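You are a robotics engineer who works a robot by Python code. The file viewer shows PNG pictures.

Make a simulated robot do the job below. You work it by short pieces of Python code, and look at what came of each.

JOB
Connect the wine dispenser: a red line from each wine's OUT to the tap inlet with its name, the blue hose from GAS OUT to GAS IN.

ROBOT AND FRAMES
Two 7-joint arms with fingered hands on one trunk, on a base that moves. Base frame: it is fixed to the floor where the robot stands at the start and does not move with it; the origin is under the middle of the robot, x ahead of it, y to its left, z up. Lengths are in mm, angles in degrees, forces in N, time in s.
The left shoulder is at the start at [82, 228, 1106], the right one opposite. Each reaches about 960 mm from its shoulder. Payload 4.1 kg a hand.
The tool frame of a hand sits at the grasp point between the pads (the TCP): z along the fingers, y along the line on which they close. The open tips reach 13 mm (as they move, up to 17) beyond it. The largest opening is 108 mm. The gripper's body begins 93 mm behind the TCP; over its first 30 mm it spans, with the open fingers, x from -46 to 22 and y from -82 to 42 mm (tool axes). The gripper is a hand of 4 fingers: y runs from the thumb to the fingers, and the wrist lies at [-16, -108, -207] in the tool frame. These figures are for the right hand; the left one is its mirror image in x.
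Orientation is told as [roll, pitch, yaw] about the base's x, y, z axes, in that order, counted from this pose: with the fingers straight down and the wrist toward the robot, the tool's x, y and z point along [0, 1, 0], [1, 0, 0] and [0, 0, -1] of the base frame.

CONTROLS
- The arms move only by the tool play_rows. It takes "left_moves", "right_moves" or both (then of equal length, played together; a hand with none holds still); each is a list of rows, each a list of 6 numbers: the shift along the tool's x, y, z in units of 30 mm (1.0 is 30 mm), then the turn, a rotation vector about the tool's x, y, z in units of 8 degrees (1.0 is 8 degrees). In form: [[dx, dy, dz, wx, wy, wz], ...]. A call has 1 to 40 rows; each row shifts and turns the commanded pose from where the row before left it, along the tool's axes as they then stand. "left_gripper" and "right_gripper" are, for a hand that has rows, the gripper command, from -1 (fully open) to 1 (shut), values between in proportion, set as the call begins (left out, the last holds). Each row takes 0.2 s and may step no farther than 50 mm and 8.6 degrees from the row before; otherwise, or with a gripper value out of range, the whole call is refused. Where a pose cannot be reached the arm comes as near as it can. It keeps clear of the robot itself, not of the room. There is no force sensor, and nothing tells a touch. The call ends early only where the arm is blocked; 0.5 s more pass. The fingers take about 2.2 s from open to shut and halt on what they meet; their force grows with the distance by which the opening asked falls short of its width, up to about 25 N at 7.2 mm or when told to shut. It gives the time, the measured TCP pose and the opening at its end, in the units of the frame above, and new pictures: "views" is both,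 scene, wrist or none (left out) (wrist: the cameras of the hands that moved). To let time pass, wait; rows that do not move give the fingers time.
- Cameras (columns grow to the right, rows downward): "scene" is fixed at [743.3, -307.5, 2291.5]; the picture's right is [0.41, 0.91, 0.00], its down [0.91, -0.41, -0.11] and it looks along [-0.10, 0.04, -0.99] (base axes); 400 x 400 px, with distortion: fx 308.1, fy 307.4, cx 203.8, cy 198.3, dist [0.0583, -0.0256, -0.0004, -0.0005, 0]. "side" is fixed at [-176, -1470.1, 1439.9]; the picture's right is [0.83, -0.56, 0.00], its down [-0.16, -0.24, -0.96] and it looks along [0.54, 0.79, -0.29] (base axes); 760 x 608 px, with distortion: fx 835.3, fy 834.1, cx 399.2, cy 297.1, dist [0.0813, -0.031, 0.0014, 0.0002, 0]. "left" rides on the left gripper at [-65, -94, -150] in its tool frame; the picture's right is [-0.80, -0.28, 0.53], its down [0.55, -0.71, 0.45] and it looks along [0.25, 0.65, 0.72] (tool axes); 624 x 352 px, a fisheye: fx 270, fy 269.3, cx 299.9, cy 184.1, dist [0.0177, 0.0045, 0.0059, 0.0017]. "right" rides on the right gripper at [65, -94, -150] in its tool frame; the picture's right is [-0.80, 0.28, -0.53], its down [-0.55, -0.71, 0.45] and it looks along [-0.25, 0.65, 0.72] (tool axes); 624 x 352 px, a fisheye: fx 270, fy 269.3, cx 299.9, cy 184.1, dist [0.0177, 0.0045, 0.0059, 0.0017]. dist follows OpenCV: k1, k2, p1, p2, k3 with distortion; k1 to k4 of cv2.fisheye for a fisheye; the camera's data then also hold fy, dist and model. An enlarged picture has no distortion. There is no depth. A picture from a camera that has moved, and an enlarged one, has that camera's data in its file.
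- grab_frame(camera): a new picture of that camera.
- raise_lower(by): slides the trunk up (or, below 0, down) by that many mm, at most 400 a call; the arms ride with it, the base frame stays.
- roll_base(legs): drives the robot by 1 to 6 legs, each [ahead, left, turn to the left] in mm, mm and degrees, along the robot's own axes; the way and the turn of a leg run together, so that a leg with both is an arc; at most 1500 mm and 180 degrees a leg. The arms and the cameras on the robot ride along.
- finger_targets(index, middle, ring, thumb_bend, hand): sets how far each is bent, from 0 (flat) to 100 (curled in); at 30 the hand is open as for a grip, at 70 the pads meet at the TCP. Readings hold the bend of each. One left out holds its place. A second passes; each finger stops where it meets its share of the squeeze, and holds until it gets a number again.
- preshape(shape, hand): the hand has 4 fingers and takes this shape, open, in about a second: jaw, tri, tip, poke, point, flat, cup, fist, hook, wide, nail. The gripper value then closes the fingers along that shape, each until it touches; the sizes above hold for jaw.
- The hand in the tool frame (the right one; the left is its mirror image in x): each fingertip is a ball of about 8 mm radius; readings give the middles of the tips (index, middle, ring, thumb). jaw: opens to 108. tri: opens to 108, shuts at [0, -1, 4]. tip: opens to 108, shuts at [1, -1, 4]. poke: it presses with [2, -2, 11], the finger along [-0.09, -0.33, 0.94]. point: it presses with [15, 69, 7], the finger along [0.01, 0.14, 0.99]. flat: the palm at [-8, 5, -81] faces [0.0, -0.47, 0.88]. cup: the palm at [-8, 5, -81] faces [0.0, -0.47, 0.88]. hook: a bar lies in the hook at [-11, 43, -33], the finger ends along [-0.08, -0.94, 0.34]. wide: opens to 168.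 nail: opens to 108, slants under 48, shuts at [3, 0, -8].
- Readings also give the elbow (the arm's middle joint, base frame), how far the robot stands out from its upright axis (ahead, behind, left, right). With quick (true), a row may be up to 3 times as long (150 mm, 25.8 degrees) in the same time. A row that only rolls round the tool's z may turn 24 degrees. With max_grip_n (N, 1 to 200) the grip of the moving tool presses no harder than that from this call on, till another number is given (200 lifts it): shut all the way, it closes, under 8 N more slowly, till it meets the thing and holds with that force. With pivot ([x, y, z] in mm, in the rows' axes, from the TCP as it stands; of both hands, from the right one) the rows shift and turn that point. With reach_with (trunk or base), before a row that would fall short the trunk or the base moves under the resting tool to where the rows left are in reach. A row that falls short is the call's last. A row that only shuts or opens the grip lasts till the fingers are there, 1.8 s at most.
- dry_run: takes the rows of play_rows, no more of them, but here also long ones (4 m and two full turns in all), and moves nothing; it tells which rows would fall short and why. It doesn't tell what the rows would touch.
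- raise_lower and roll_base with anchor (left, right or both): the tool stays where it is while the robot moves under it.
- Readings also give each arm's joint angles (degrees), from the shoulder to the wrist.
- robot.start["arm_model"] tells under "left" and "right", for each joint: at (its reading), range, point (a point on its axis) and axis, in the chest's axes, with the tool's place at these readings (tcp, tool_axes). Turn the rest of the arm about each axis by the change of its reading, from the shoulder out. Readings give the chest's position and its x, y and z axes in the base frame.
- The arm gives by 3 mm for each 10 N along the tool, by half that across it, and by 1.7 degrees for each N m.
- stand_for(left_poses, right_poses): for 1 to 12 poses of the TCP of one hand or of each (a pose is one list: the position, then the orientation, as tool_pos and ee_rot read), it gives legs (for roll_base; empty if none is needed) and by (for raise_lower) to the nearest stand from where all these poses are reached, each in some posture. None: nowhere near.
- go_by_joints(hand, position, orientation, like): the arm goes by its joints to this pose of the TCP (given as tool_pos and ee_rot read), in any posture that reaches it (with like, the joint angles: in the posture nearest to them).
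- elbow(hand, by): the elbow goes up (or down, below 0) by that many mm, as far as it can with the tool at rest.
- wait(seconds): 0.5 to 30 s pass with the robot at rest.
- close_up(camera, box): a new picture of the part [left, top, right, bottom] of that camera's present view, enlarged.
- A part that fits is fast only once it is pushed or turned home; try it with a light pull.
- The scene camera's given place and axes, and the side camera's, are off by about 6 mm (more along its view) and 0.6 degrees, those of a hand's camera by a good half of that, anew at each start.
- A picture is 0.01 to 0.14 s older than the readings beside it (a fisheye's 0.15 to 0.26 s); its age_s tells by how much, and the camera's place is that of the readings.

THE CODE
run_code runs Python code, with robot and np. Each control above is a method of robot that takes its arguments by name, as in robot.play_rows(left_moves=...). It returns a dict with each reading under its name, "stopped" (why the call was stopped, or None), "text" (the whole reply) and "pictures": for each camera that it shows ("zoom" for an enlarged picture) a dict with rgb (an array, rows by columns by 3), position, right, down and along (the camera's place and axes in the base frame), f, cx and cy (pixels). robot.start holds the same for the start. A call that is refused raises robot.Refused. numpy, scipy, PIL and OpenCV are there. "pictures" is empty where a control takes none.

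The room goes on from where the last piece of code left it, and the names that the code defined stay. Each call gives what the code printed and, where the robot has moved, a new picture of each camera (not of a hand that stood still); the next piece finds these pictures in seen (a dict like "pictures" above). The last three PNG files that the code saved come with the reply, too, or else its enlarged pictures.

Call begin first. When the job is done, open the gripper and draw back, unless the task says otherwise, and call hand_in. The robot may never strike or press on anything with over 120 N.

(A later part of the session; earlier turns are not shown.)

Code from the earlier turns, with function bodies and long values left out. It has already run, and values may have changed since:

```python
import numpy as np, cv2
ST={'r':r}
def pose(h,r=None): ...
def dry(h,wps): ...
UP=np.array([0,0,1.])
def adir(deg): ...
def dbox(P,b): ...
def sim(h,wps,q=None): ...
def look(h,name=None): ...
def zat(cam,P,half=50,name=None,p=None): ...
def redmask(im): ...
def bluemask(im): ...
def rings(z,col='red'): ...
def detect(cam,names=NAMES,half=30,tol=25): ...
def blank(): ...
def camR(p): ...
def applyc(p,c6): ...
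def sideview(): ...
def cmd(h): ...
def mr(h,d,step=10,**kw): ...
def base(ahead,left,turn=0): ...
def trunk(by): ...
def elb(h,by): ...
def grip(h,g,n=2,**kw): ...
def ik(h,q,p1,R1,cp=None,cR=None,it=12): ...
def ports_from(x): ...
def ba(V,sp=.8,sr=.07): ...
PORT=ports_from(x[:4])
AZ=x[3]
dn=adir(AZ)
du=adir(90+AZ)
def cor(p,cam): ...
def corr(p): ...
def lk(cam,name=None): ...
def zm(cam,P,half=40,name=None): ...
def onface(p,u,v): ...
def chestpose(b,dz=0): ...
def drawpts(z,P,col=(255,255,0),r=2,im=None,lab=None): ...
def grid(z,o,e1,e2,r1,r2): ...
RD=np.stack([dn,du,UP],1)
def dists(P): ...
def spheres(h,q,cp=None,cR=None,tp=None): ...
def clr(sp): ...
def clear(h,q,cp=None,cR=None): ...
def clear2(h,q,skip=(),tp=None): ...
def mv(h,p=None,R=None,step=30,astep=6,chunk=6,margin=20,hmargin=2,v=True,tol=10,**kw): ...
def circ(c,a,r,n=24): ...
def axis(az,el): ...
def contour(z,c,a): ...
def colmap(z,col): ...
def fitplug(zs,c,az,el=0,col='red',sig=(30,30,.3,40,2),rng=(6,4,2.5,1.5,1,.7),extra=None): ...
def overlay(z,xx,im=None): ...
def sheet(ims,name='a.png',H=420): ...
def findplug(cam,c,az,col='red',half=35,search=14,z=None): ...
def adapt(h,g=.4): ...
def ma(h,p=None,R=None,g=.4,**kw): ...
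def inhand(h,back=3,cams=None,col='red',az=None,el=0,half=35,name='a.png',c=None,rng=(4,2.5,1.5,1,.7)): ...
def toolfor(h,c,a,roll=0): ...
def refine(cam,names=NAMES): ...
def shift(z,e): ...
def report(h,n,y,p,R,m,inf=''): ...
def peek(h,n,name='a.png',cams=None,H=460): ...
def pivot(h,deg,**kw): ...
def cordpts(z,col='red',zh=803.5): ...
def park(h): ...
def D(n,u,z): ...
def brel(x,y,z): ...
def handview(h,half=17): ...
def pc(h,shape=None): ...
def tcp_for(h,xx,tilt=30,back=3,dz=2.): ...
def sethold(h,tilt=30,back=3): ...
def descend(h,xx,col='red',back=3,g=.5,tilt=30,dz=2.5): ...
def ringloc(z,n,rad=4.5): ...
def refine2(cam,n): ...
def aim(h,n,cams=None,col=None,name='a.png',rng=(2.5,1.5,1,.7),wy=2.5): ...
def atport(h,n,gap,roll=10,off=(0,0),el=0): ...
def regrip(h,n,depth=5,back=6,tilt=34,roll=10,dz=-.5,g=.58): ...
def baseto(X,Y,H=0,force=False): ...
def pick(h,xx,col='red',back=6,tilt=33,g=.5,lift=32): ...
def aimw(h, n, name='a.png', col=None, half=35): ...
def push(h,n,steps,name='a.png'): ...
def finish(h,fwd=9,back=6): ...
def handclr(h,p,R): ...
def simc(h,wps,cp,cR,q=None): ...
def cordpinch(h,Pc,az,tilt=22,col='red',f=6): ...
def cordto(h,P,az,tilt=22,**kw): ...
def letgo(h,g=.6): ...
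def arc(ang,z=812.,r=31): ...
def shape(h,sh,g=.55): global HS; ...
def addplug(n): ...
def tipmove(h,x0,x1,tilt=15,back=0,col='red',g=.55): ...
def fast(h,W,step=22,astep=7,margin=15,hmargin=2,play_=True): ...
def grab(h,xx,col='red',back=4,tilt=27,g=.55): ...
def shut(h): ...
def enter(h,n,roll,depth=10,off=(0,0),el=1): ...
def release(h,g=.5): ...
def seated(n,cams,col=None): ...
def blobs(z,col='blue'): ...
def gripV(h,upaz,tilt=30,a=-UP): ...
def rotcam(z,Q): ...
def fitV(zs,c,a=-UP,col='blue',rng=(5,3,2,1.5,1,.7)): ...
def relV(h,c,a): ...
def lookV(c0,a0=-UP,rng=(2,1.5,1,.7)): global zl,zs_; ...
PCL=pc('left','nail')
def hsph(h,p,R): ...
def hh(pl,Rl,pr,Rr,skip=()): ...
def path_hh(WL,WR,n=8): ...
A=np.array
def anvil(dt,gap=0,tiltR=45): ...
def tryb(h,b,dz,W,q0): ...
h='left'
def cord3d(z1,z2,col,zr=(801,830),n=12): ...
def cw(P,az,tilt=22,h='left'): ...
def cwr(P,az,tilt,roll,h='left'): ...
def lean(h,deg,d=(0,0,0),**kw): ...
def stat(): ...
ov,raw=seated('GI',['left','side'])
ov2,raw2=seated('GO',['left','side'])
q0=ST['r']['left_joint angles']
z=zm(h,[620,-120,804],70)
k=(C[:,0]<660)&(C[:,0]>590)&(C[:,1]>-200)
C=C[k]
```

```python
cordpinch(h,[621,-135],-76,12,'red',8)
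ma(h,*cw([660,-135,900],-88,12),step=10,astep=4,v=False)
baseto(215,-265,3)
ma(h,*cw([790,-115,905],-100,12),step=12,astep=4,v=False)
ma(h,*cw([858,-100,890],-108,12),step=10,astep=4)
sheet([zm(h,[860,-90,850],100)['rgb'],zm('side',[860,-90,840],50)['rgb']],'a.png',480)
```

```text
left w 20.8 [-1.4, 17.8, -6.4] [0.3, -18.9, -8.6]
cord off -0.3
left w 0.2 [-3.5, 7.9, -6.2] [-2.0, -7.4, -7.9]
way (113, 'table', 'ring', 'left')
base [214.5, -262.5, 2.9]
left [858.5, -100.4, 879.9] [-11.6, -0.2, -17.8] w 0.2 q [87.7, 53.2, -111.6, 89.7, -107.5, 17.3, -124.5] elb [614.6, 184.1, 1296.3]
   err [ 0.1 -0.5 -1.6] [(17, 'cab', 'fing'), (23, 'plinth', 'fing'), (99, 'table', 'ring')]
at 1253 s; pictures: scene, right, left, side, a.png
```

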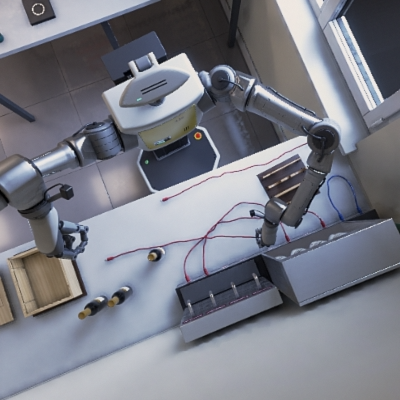

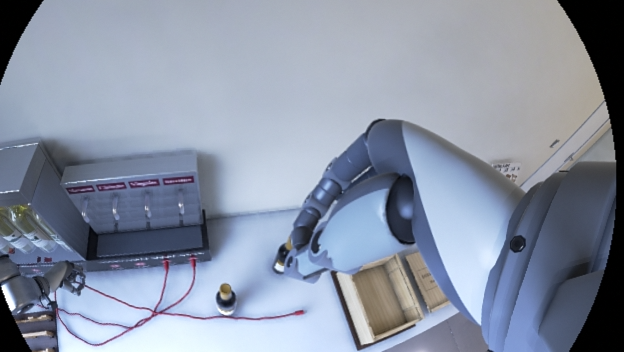

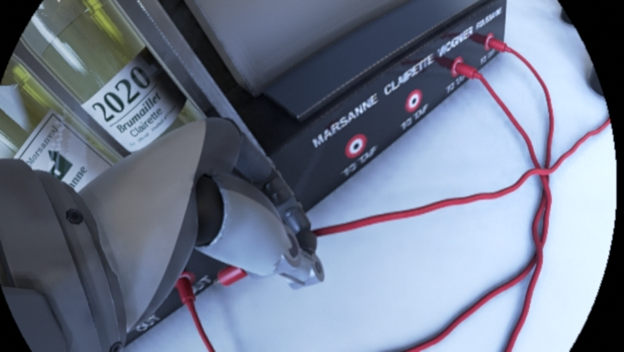

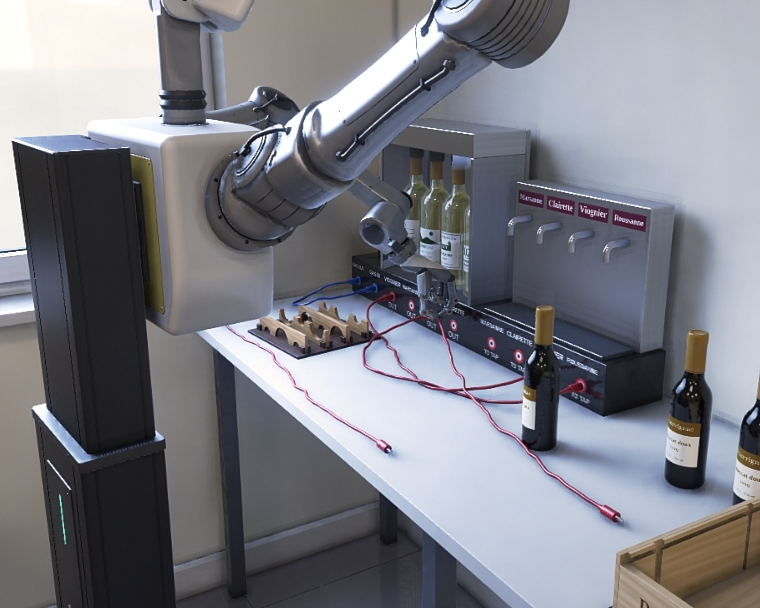

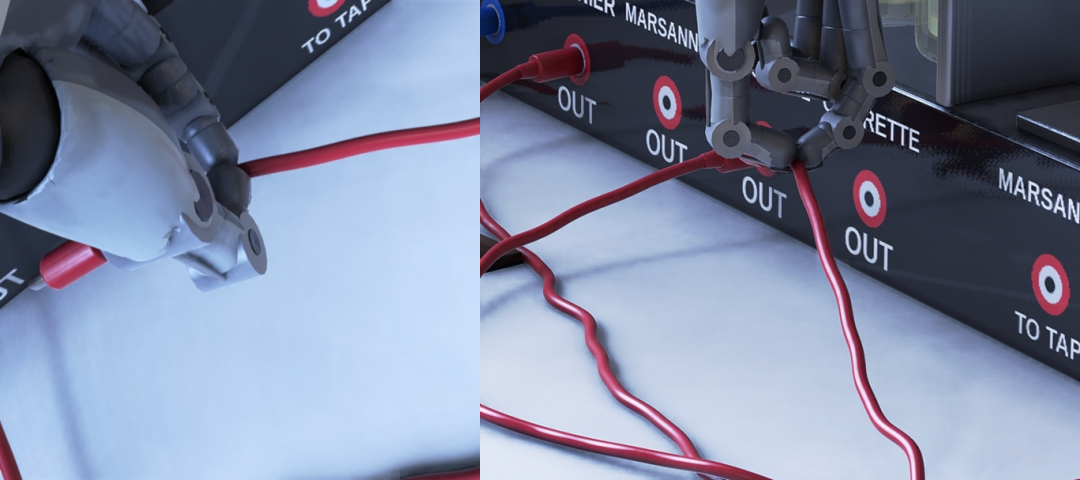

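```python
for az in(-130,-145): print(az);sim(h,[cw([815,-130,870],az+10,12),cw([815,-125,815],az,12)])
for az in(40,55): print(az);sim(h,[cw([800,-100,950],-40,28),cw([840,-90,900],az,30),cw([850,-85,809],az,30),cw([860,0,900],10,30),atport(h,'MO',-13,0)])
```

```text
-130
[ 815.4 -130.   861.5] q [  89.   50. -119.   92.  -97.    8. -141.] err 0.001 end [(50, 'cab', 'fing'), (56, 'plinth', 'fing'), (81, 'table', 'ring')] worst (50, 'cab', 'fing')
[ 815.4 -125.   806.5] q [  78.   55. -114.   84.  -80.   10. -172.] err 0.338 end [(35, 'plinth', 'fing'), (37, 'cab', 'fing'), (38, 'table', 'ring')] worst (35, 'plinth', 'fing')
-145
[ 815.4 -130.   861.5] q [  87.   66. -119.   91.  -77.   12. -172.] err 0.622 end [(47, 'cab', 'fing'), (53, 'plinth', 'fing'), (66, 'pRO', 'ring')] worst (29, 'cab', 'fing')
[ 815.4 -125.1  806.5] q [  98.   30. -144.   77. -132.  -25. -105.] err 0.055 end [(26, 'table', 'ring'), (42, 'plinth', 'fing'), (45, 'cab', 'fing')] worst (26, 'table', 'ring')
40
[ 801.8 -101.1  941.7] q [  73.   52.  -80.  119. -145.   88.  -36.] err 0.000 end [(99, 'cab', 'fing'), (124, 'plinth', 'fing'), (143, 'slats', 'ring')] worst (23, 'cab', 'fing')
[841.7 -88.2 891.8] q [  79.   23.  -89.   66. -112.  112.   15.] err 0.000 end [(37, 'taps', 'cam'), (45, 'cab', 'cam'), (74, 'plinth', 'fing')] worst (37, 'taps', 'cam')
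[851.7 -83.2 800.8] q [  73.   17.  -92.   53. -117.  104.   11.] err 0.000 end [(8, 'table', 'ring'), (35, 'cab', 'cam'), (47, 'plinth', 'cam')] worst (8, 'table', 'ring')
[862.3   0.7 891.8] q [  82.   41.  -98.   89. -125.   95.   -2.] err 0.000 end [(48, 'cab', 'cam'), (65, 'slats', 'ring'), (81, 'plinth', 'fing')] worst (29, 'cab', 'cam')
[929.5 119.5 834.5] q [  76.   49. -102.   77. -135.   69.  -20.] err 0.000 end [(10, 'cab', 'cam'), (16, 'plinth', 'fing'), (32, 'pVO', 'fing')] worst (10, 'cab', 'cam')
55
[ 801.8 -101.1  941.7] q [  73.   52.  -80.  119. -145.   88.  -36.] err 0.000 end [(99, 'cab', 'fing'), (124, 'plinth', 'fing'), (143, 'slats', 'ring')] worst (23, 'cab', 'fing')
[841.1 -87.8 891.8] q [  81.   20.  -92.   54. -102.  112.   21.] err 0.000 end [(21, 'cab', 'cam'), (21, 'taps', 'cam'), (64, 'plinth', 'fing')] worst (21, 'cab', 'cam')
[851.1 -82.8 800.8] q [  74.   12.  -95.   38. -107.  105.   15.] err 0.000 end [(8, 'table', 'ring'), (12, 'cab', 'cam'), (24, 'plinth', 'wrist')] worst (8, 'table', 'ring')
[862.3   0.7 891.8] q [  86.   40. -104.   88. -121.   91.    1.] err 0.000 end [(48, 'cab', 'cam'), (65, 'slats', 'ring'), (81, 'plinth', 'fing')] worst (11, 'cab', 'cam')
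[929.5 119.5 834.5] q [  79.   48. -108.   77. -132.   66.  -17.] err 0.000 end [(10, 'cab', 'cam'), (16, 'plinth', 'fing'), (32, 'pVO', 'fing')] worst (10, 'cab', 'cam')
at 1253 s; pictures: none, as the robot has not moved
```

```python
ma(h,*cw([835,-128,850],-112,12),step=8,astep=2,v=False)
ma(h,*cw([828,-130,818],-116,14),step=5,astep=2,v=False)
mv(h,*cw([812,-136,812],-118,14),step=4,astep=2,hmargin=0)
letgo(h,.55);adapt(h)
ma(h,*cw([805,-110,930],-80,18),step=15,astep=4,v=False)
ma(h,*cw([800,-110,920],-30,28),step=15,astep=5,v=False)
ma(h,*cw([805,-105,885],25,30),step=15,astep=5)
z=zm(h,[845,-75,807],80);sheet([z['rgb'],zm('side',[800,-250,830],110)['rgb']],'a.png',520)
```

```text
left [811.9, -136.8, 804.2] [-14.1, 0.2, -28.1] w 0.2 q [81.0, 47.2, -113.6, 87.5, -110.1, 8.9, -129.5] elb [624.7, 169.9, 1246.0]
   err [-0.3 -0.6  0.7] [(22, 'table', 'ring'), (54, 'plinth', 'fing'), (56, 'cab', 'fing')]
left w 24.9 [-2.2, 21.0, -7.5] [-0.7, -20.8, -9.3]
left [805.9, -104.1, 877.7] [-30.0, 0.0, 115.1] w 24.9 q [85.0, 24.9, -101.4, 81.7, -109.0, 102.5, 18.8] elb [676.1, 20.9, 1231.2]
   err [-1.2 -0.4  0.9] [(84, 'table', 'ring'), (101, 'taps', 'cam'), (107, 'cab', 'cam')]
at 1277 s; pictures: scene, left, side, a.png
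```

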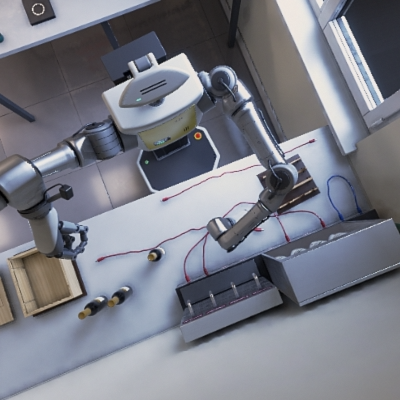

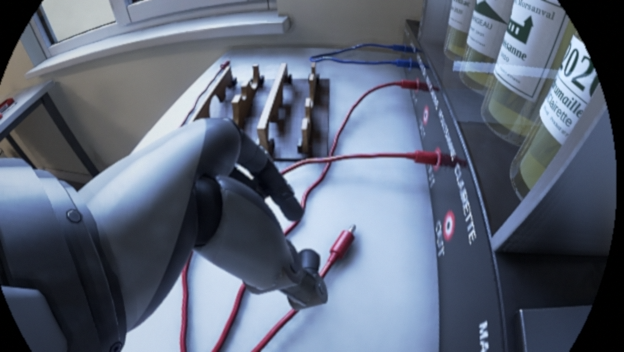

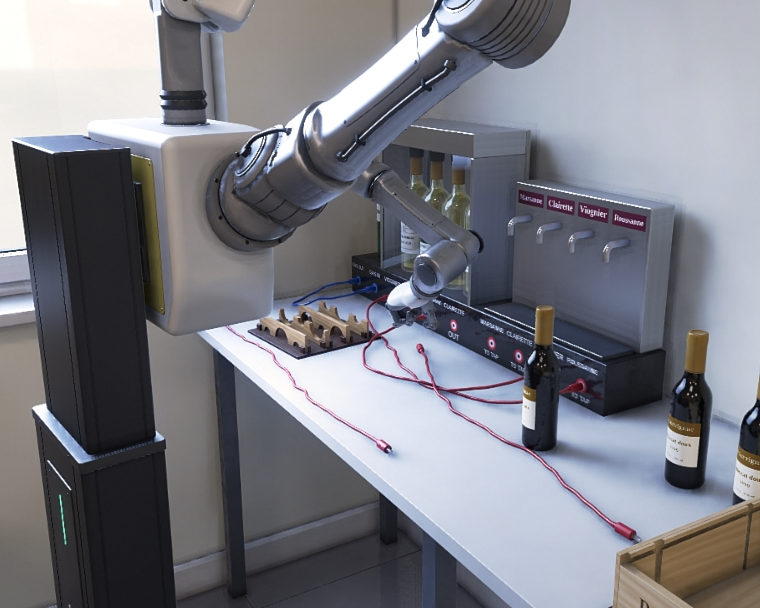

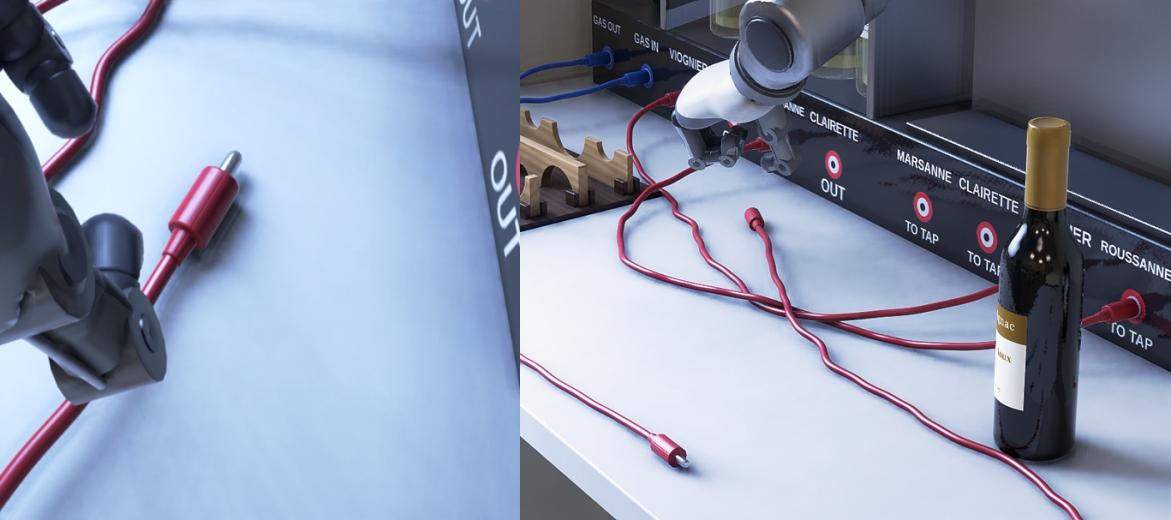

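```python
xx,z=findplug(h,[840,-70],62,'red',half=50,search=20)
def turnplug(h,xx,az0,P2,az1,tilt=26,col='red',look=None):
    P=xx[:3]+UP*2.5-adir(xx[3])*1
    grip(h,.47,n=3,max_grip_n=200)
    ma(h,*cw(P+UP*35,az0,tilt,h),step=10,astep=4,v=False,margin=10);ma(h,*cw(P+UP*12,az0,tilt,h),step=5,v=False,margin=10)
    mv(h,*cw(P,az0,tilt,h),step=3,v=False,margin=10,hmargin=0)
    grip(h,1,n=6,max_grip_n=6);im=zm(h,P,45)['rgb']
    P2=A([P2[0],P2[1],P[2]+1.])
    mv(h,*cw(P2,az1,tilt,h),step=5,astep=4,margin=10,hmargin=0,chunk=12);im2=zm(h,P2,45)['rgb']
    grip(h,.45,n=5,max_grip_n=200);mr(h,UP*16,step=4,v=False,hmargin=0,margin=10);adapt(h)
    return [im,im2]
ims=turnplug(h,xx,40,[866,-85],-12)
ma(h,*cw([835,-105,865],15,30),step=10,astep=4,v=False)
xx,z=findplug(h,[864,-82],20,'red',half=50,search=22)
sheet(ims+[overlay(z,xx)],'a.png',450)
```

```text
plug [834.8 -69.6 807.5  64.5  -0. ] [(54, 58, 0.08)] 0.86
left w 28.2 [-1.1, 21.5, -8.2] [0.2, -22.3, -9.1]
left w 9.5 [-3.1, 12.3, -8.0] [-2.4, -12.4, -9.4]
left [868.5, -86.8, 802.3] [-25.7, -0.2, 77.9] w 10.4 q [83.7, 28.6, -111.1, 83.3, -127.9, 77.4, -6.9] elb [669.8, 49.0, 1222.1]
   err [ 0.6 -1.7 -0.4] [(12, 'table', 'ring'), (58, 'pRO', 'fing'), (58, 'plinth', 'fing')]
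left w 30.2 [-1.0, 22.9, -6.2] [-0.1, -24.3, -8.9]
plug [852.5 -61.1 807.5  47.2   0. ] [(19, 58, 0.23)] 0.58
at 1299 s; pictures: scene, left, side, a.png
```

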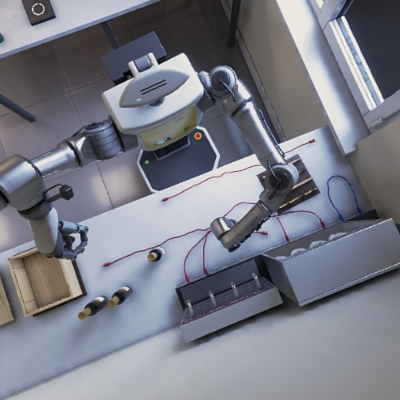

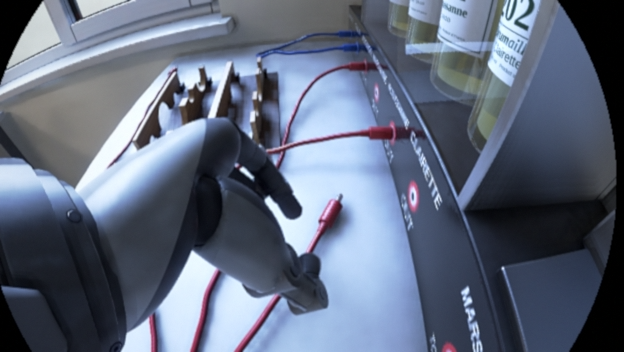

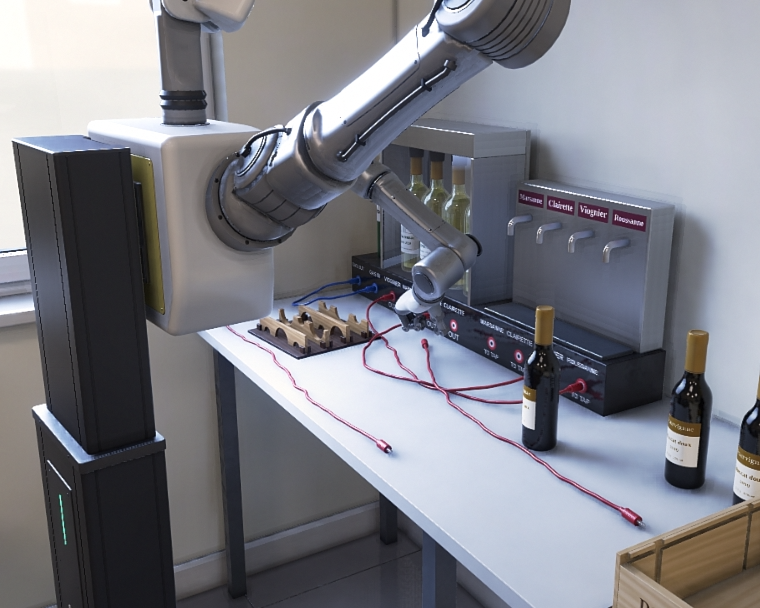

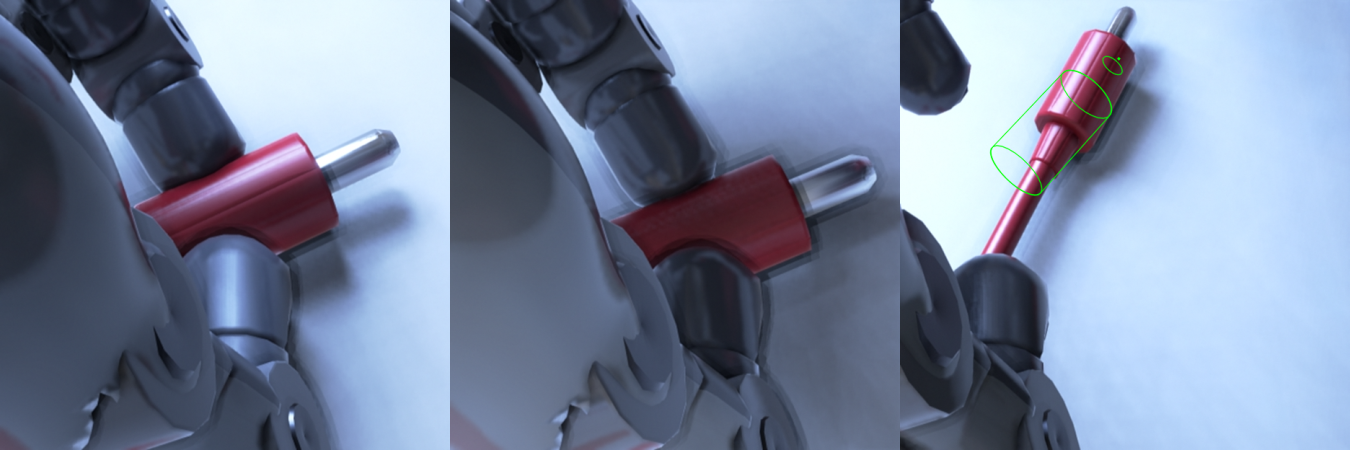

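```python
xx,z=findplug(h,[862,-45],60,'red',half=50,search=14)
for az in (32,38,44):
    print(az,handclr(h,*cw(xx[:3]-adir(xx[3])*4+UP*1.2,az,31)))
sethold(h,31,4)
sim(h,[cw(xx[:3]+UP*30,38,31),cw(xx[:3],38,31),cw([858,-30,880],25,31),cw([865,50,892],10,31),cw([885,118,872],0,31),atport(h,'MO',15,0),atport(h,'MO',-13,0)])
sheet([overlay(z,xx)],'a.png',400)
```

```text
plug [861.7 -50.6 807.5  59.8  -0. ] [(47, 58, 0.09)] 0.85
32 [(6, 'table', 'ring'), (24, 'cab', 'cam'), (51, 'plinth', 'cam'), (57, 'rbase', 'fing')]
38 [(6, 'table', 'ring'), (14, 'cab', 'cam'), (47, 'plinth', 'cam'), (60, 'rbase', 'fing')]
44 [(4, 'cab', 'cam'), (6, 'table', 'ring'), (41, 'plinth', 'wrist'), (64, 'rbase', 'fing')]
[863.5 -48.8 829.4] q [  79.   22. -102.   58. -108.   99.   12.] err 0.000 end [(8, 'cab', 'cam'), (35, 'table', 'ring'), (49, 'plinth', 'fing')] worst (8, 'cab', 'cam')
[863.5 -48.8 799.4] q [  77.   19. -103.   54. -110.   96.   11.] err 0.000 end [(5, 'table', 'ring'), (8, 'cab', 'cam'), (44, 'plinth', 'cam')] worst (5, 'table', 'ring')
[860.2 -28.6 871.9] q [  85.   31. -104.   76. -112.   96.    9.] err 0.002 end [(27, 'cab', 'cam'), (65, 'plinth', 'fing'), (66, 'taps', 'cam')] worst (27, 'cab', 'cam')
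[867.5  50.7 883.9] q [  87.   44. -109.   89. -122.   84.    1.] err 0.000 end [(48, 'cab', 'cam'), (53, 'slats', 'ring'), (76, 'plinth', 'fing')] worst (37, 'cab', 'cam')
[887.6 118.3 863.9] q [  85.   51. -113.   88. -130.   71.   -8.] err 0.000 end [(49, 'cab', 'cam'), (57, 'slats', 'ring'), (61, 'plinth', 'fing')] worst (49, 'cab', 'cam')
[901.6 121.  834.5] q [  82.   49. -113.   83. -133.   67.  -10.] err 0.000 end [(35, 'pVO', 'fing'), (40, 'cab', 'cam'), (40, 'table', 'ring')] worst (35, 'pVO', 'fing')
[929.6 119.5 834.5] q [  82.   47. -112.   77. -131.   64.  -14.] err 0.000 end [(12, 'cab', 'cam'), (16, 'plinth', 'fing'), (31, 'pVO', 'fing')] worst (12, 'cab', 'cam')
at 1302 s; pictures: a.png
```

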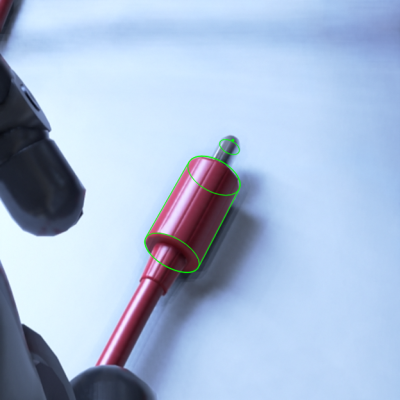

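```python
def grabskew(h,xx,az,back=2.5,tilt=31,g=.5,col='red'):
    grip(h,g,n=3,max_grip_n=200);P=xx[:3]-adir(xx[3])*back+UP*1.2
    ma(h,*cw(P+UP*40,az,tilt,h),step=12,astep=4,v=False,margin=10);ma(h,*cw(P+UP*18,az,tilt,h),step=8,v=False,margin=10);ma(h,*cw(P+UP*7,az,tilt,h),step=5,v=False,margin=10)
    z=zm(h,xx[:3],35);xb,inf=fitplug([z],xx[:3],xx[3],col=col,sig=(10,10,.05,20,.3),rng=(2.5,1.5,1,.7))
    d=xb[:3]-xx[:3]-(pose(h)[0]-cmd(h)[0]);d[2]=0;print('refit',xb,inf,'shift',d)
    if np.linalg.norm(d)<5 and inf[0][0]>25: P=P+d*.8
    mv(h,*cw(P+UP*5,az,tilt,h),v=False,margin=10);mv(h,*cw(P,az,tilt,h),step=2.5,hmargin=0,margin=10);sethold(h,tilt,back+1.5)
    return overlay(z,xb)
im=grabskew(h,xx,36)
shut(h);im2=zm(h,xx[:3],40)['rgb']
sheet([im,im2],'b.png',400)
fast(h,[cw([858,-35,875],27,31),cw([865,50,890],10,31),cw([882,116,870],0,31),atport(h,'MO',16,0),atport(h,'MO',6.5,0)],step=16,astep=5,margin=10);adapt(h,.4);print(ST['r']['left_grip_width'])
y=aim(h,'MO',rng=(4,2.5,1.5,1,.7))
```

```text
left w 26.9 [-2.3, 20.6, -6.8] [0.9, -21.1, -9.0]
refit [861.1 -52.8 807.5  60.5  -0. ] [(43, 58, 0.07)] shift [-0.2 -1.7  0. ]
left [863.4, -51.2, 802.0] [-31.1, 0.1, 125.9] w 28.1 q [77.5, 20.3, -102.8, 57.0, -110.5, 96.1, 11.6] elb [668.5, 5.6, 1170.1]
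   err [1.3 1.2 1.4] [(8, 'table', 'ring'), (16, 'cab', 'cam'), (49, 'plinth', 'cam')]
left w 11.7 [-2.8, 12.6, -7.7] [-0.8, -13.8, -9.3]
9.7
ring left score 0.167 [-0.1  0.4  0.2]; ring side score 0.216 [-0.1  0.1 -0. ]; 
tip-port (n,u,z) [-7.2  3.3  1.3] daz 6.1 el 8.9 [(30, 58, 0.15), (22, 58, 0.07)] rel pinch [ 1.1 -1.4 -6. ]
at 1321 s; pictures: scene, left, side, b.png, a.png
```

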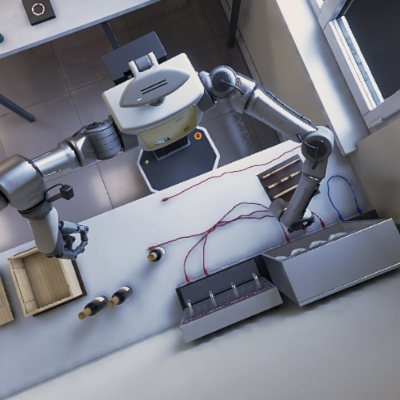

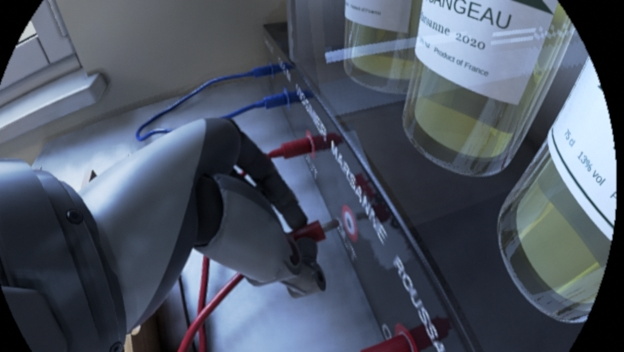

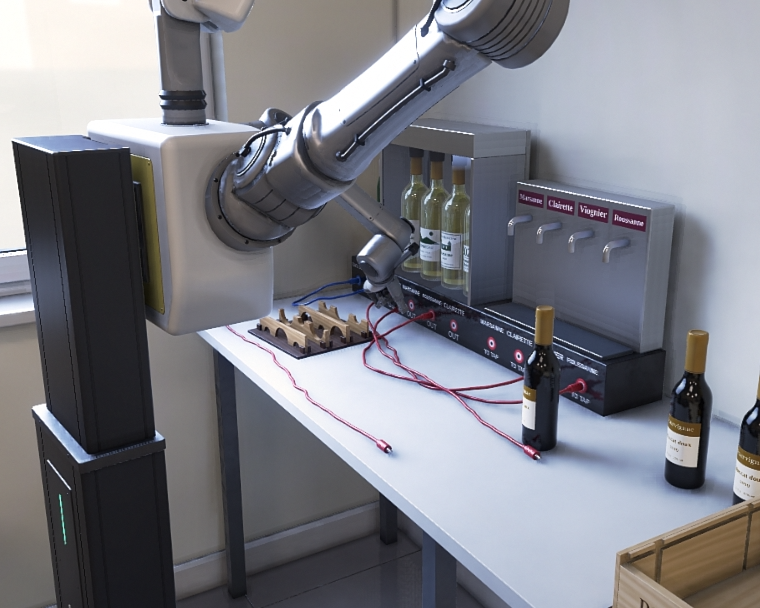

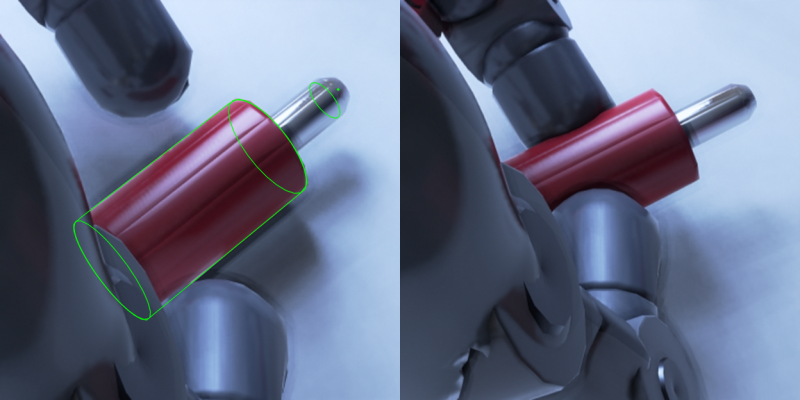

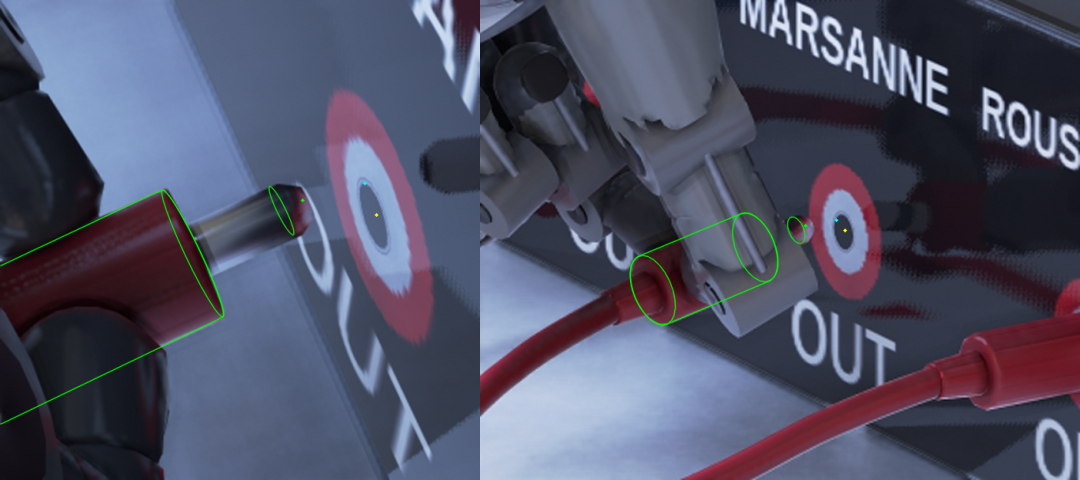

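```python
fast(h,[atport(h,'MO',4,0,el=5.5)],step=3,astep=3.5,play_=None)
y=aim(h,'MO',name='b.png');e=(y[:3]+axis(*y[3:])*26-PORT['MO'])@RD
cl=handclr(h,*atport(h,'MO',-6,0,el=5.5));print(cl[:2],ST['r']['left_grip_width'])
if np.hypot(e[1],e[2])<2.5 and cl[0][0]>4:
    fast(h,[atport(h,'MO',2.5,0,off=(.2,.2),el=5.5),atport(h,'MO',1,0,off=(.2,.2),el=5.5),atport(h,'MO',-9,0,off=(.2,.6),el=5.5)],step=3.5,play_=None)
    print('lag',(pose(h)[0]-cmd(h)[0])@RD,ST['r']['left_grip_width'],handclr(h,*pose(h))[:2]);peek(h,'MO')
```

```text
ring left score 0.117 [0.9 0.8 0.7]; ring side score 0.203 [-0.1  0.1  0.1]; 
tip-port (n,u,z) [-3.6 -2.6 -2.7] daz -3.7 el 3.1 [(31, 58, 0.18), (18, 58, 0.05)] rel pinch [ 2.1  0.8 -8.3]
[(22, 'cab', 'cam'), (23, 'plinth', 'fing')] 7.1
at 1328 s; pictures: scene, left, side, b.png
```

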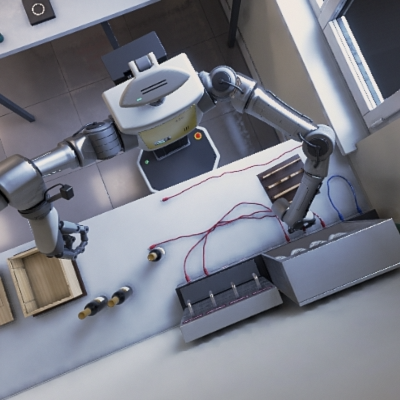

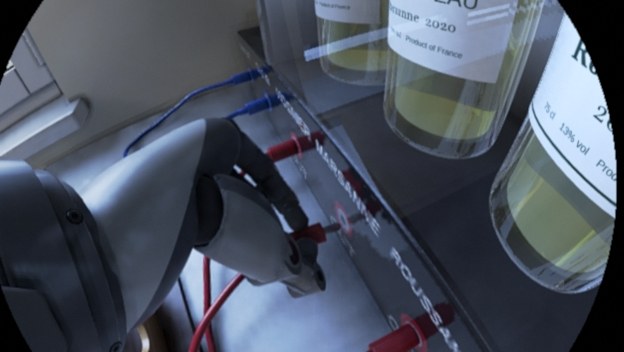

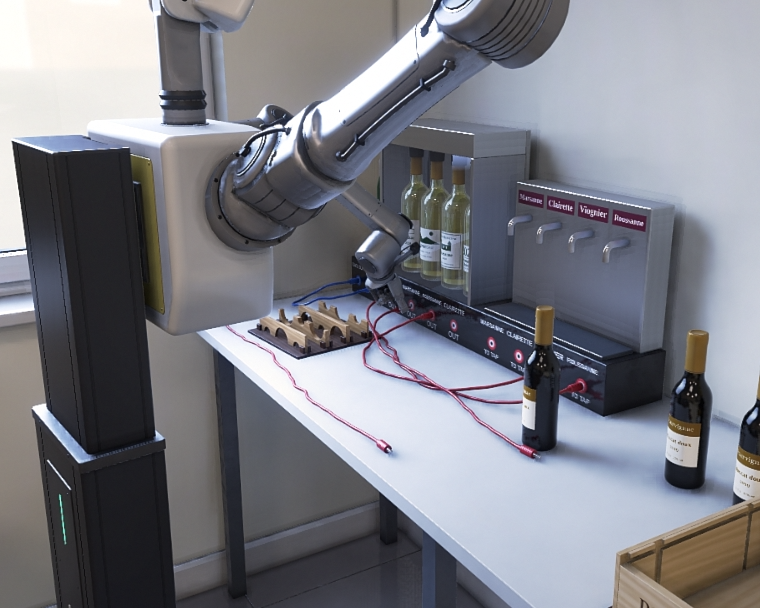

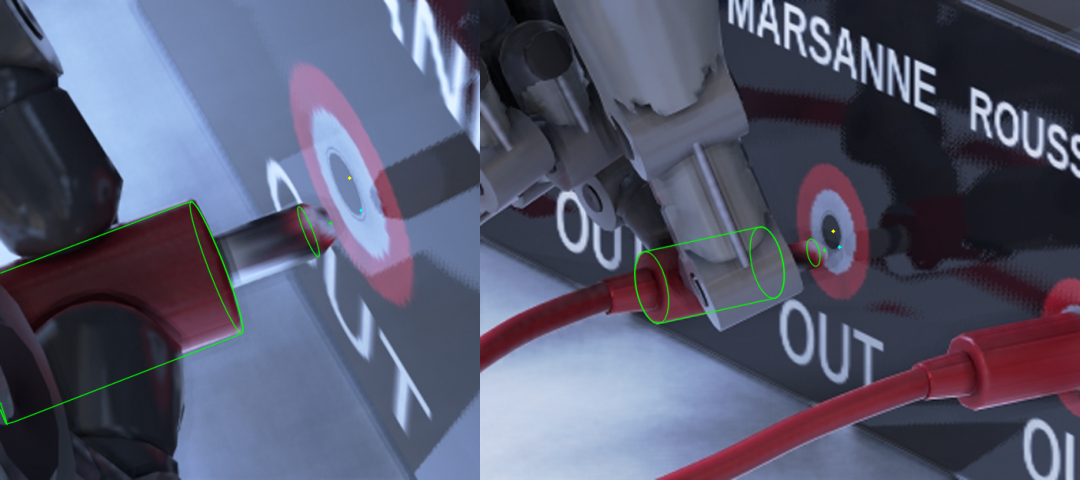

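```python
fast(h,[atport(h,'MO',3,0,off=(.2,.5),el=3),atport(h,'MO',1.5,0,off=(.2,.5),el=3),atport(h,'MO',-9,0,off=(.2,.5),el=3)],step=4,play_=None)
print('lag',(pose(h)[0]-cmd(h)[0])@RD,ST['r']['left_grip_width'],handclr(h,*pose(h))[:2]);peek(h,'MO')
```

```text
lag [-2.6  1.9  0.5] 7.4 [(15, 'cab', 'cam'), (21, 'plinth', 'fing')]
at 1334 s; pictures: scene, left, side, a.png
```

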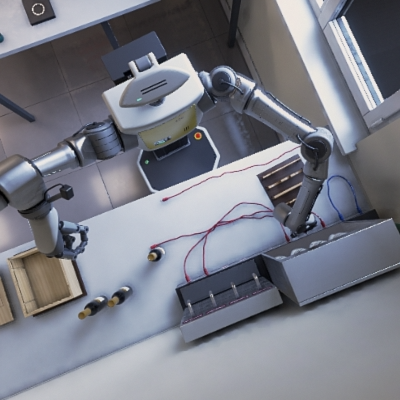

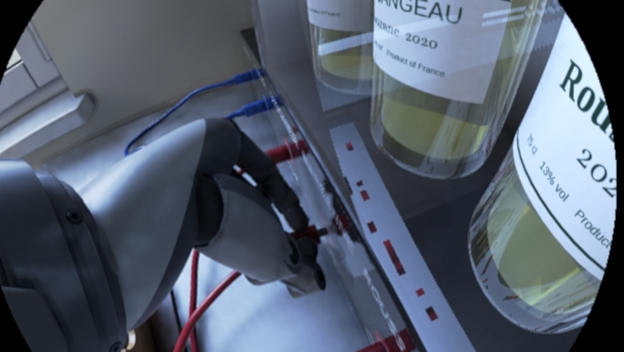

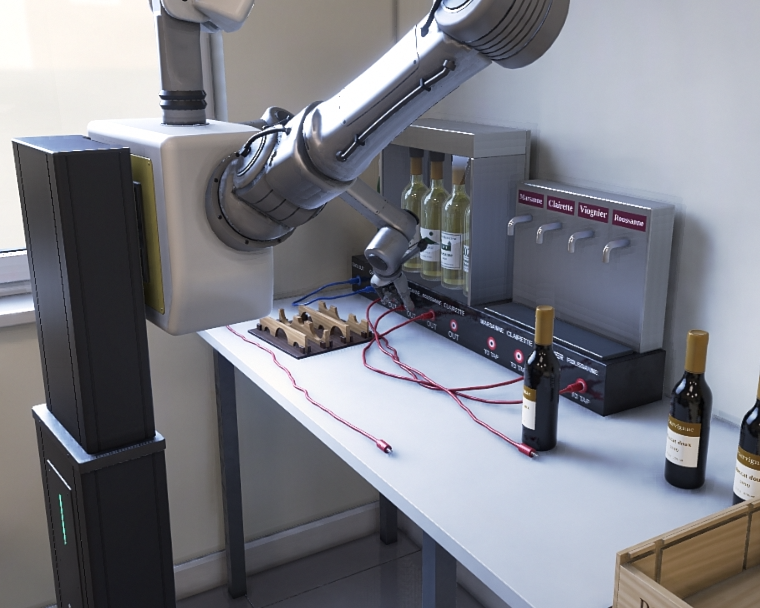

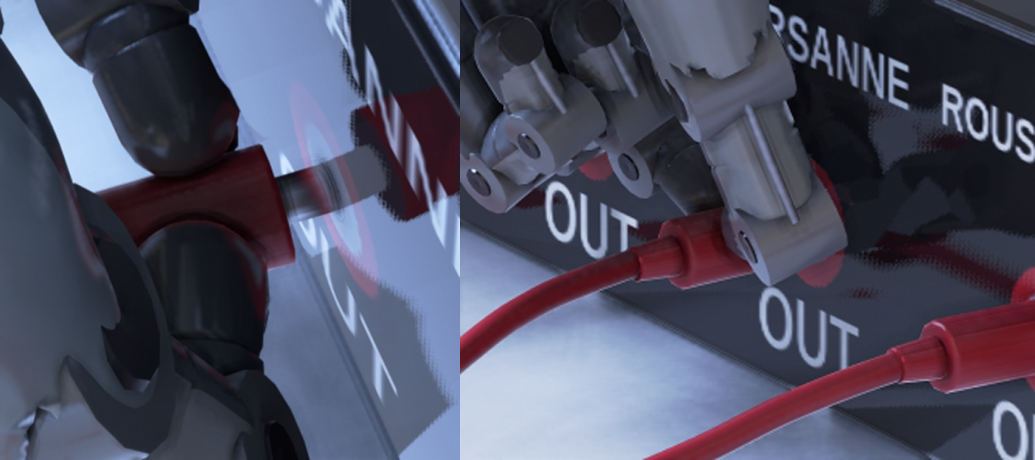

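```python
lean(h,3,dn*3.5-du*1.0+UP*.3)
print('lag',(pose(h)[0]-cmd(h)[0])@RD,ST['r']['left_grip_width'],handclr(h,*pose(h))[:2],'pinch n',(pose(h)[0]+pose(h)[1]@PCL-PORT['MO'])@RD);peek(h,'MO')
```

```text
lag [-0.9  2.3 -0.2] 6.8 [(17, 'cab', 'cam'), (17, 'plinth', 'fing')] pinch n [-17.1   2.    7.7]
at 1338 s; pictures: scene, left, side, a.png
```

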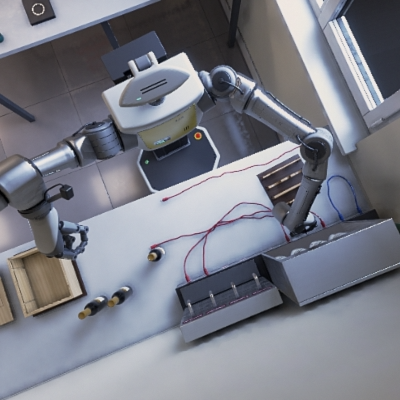

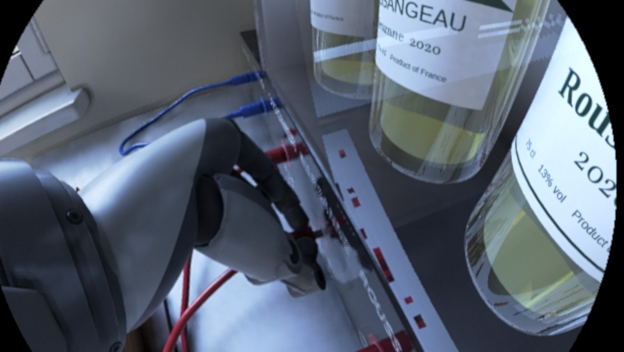

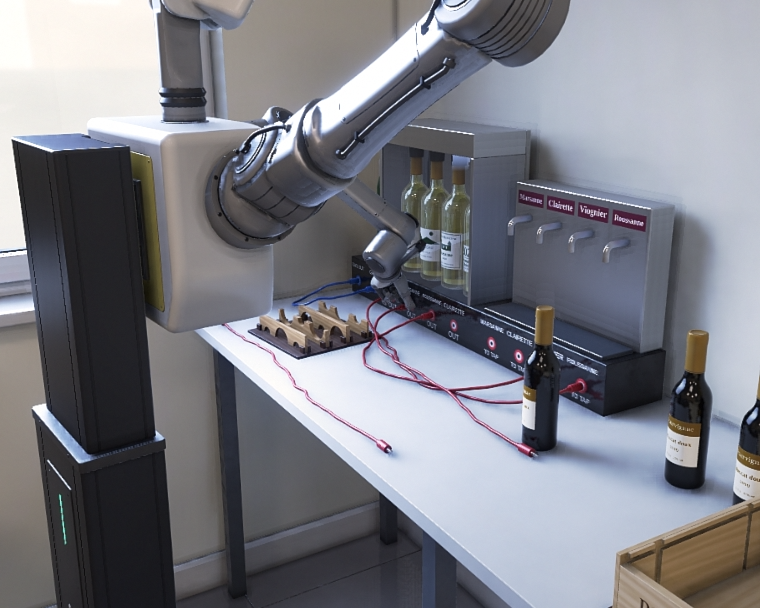

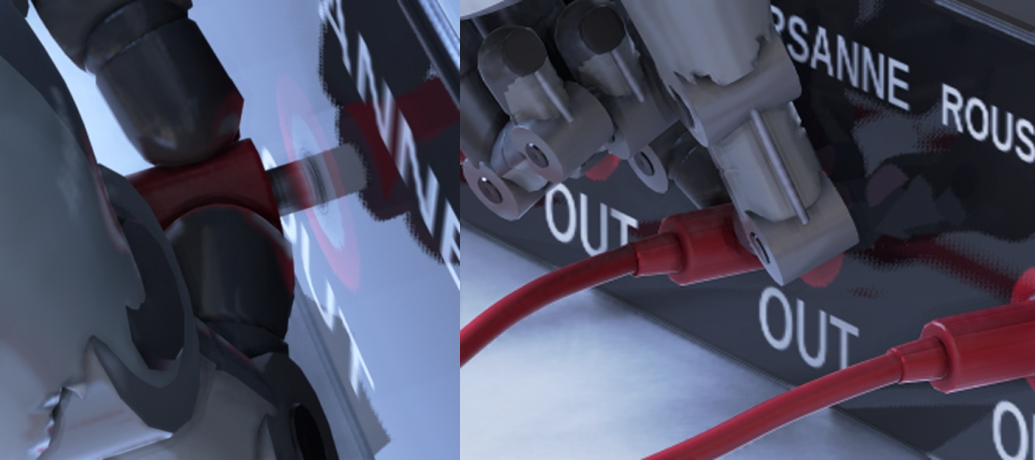

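```python
E={k:refine2(k,'MO') for k in('left','side')};print()
zs=[shift(zm(k,PORT['MO']-dn*16,30 if k!='side' else 11),E[k]) for k in('left','side')]
ex=lambda y:np.r_[((y[:3]+axis(*y[3:5])*21-PORT['MO'])@RD)[1:]/.6]
y,inf=fitplug(zs,PORT['MO']-dn*21,AZ,2,'red',sig=(3,3,3,6,6),rng=(2.5,1.5,1,.7),extra=ex)
print('tip',(y[:3]+axis(*y[3:])*26-PORT['MO'])@RD,'centre',(y[:3]-PORT['MO'])@RD,y[3]-AZ,y[4],inf)
sheet([overlay(z,y) for z in zs],'a.png',480)
```

```text
ring left score 0.042 [-0.2  0.1 -0. ]; ring side score 0.033 [-0.2  0.3  0.2]; 
tip [ 6.4 -0.1  0.3] centre [-19.6   0.9  -0.7] -2.304933922065371 2.0821100548077083 [(17, 58, 0.14), (29, 58, 0.03)]
at 1341 s; pictures: a.png
```

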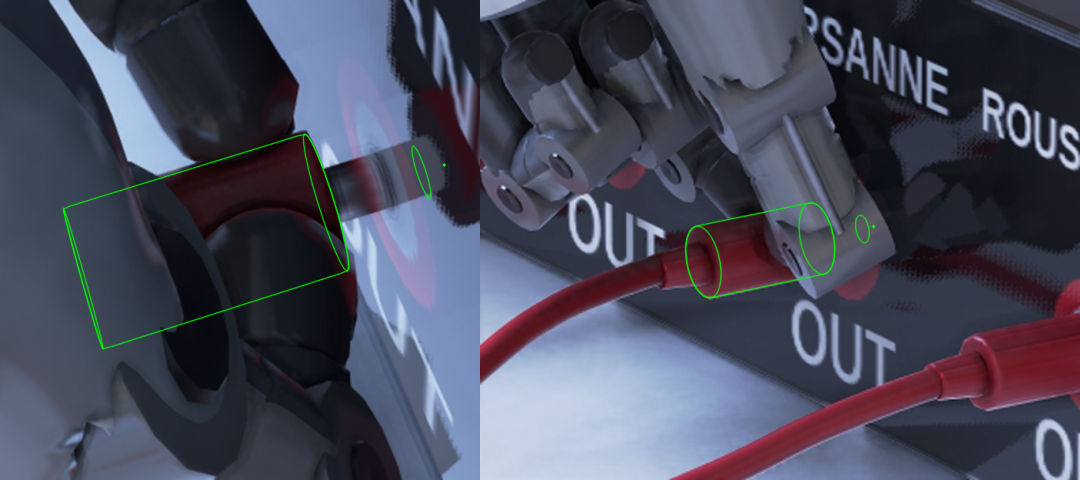

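```python
im=regrip(h,'MO',depth=6.4,back=5.5,tilt=32,roll=0,dz=-1.5,g=.56)
print('pinch n',(pose(h)[0]+pose(h)[1]@PCL-PORT['MO'])@RD,'lag',(pose(h)[0]-cmd(h)[0])@RD)
sheet([im]+[zm(k,PORT['MO']-dn*14,38 if k!='side' else 13)['rgb'] for k in('left','side')],'a.png',460)
```

```text
left w 23.7 [-1.8, 19.3, -6.9] [-0.1, -20.5, -9.3]
ring left score 0.116 [0.9 0.1 0.4]; corr [ 0.6 -0.3  0.3]
left w 9.9 [-3.2, 11.8, -7.9] [-2.0, -11.4, -10.1]
pinch n [-25.6   0.8  -2.7] lag [-0.5  0.8 -1.2]
at 1351 s; pictures: scene, left, side, a.png
```

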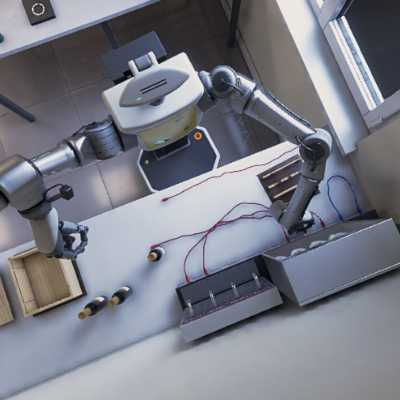

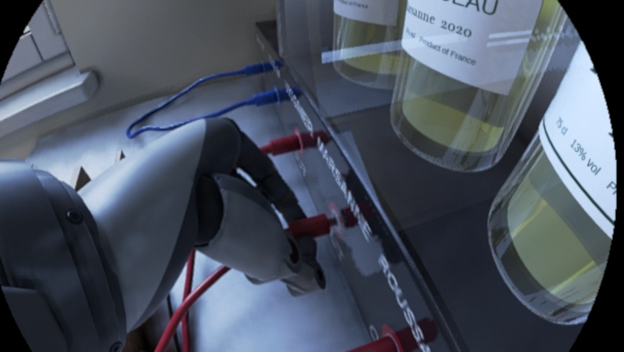

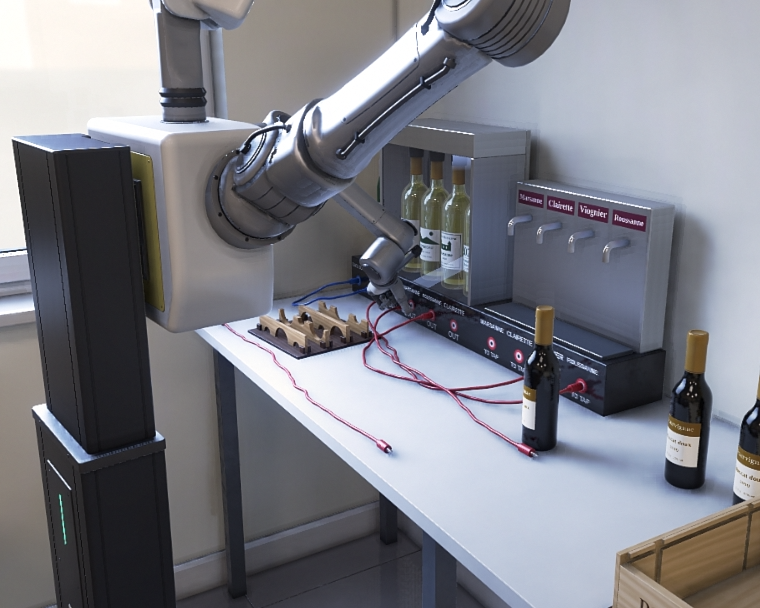

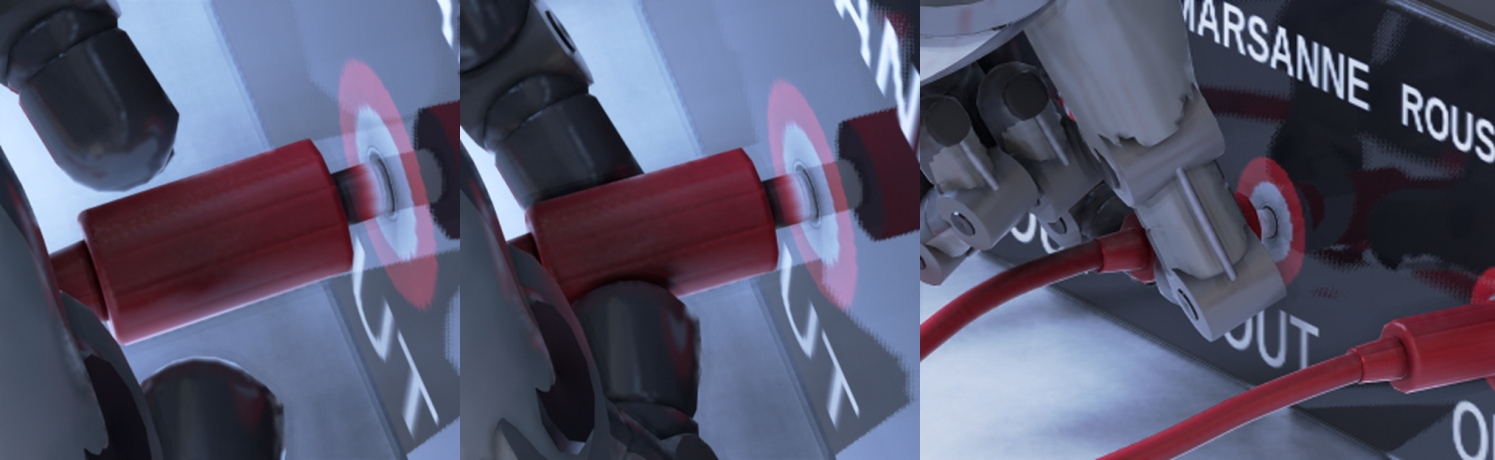

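```python
mr(h,UP*1.0-du*.6,v=False)
push(h,'MO',[6,4,3,2]);print(handclr(h,*pose(h))[:2])
```

```text
lag [-2.9  0.2  1. ] n -19.3 11.2
lag [-2.6  0.6 -0.9] n -15.0 10.8
lag [-5.7  0.3 -2.5] n -15.1 11.0
lag [-7.2  0.3 -2.7] n -14.6 11.0
[(18, 'cab', 'cam'), (20, 'plinth', 'fing')]
at 1360 s; pictures: scene, left, side, a.png
```

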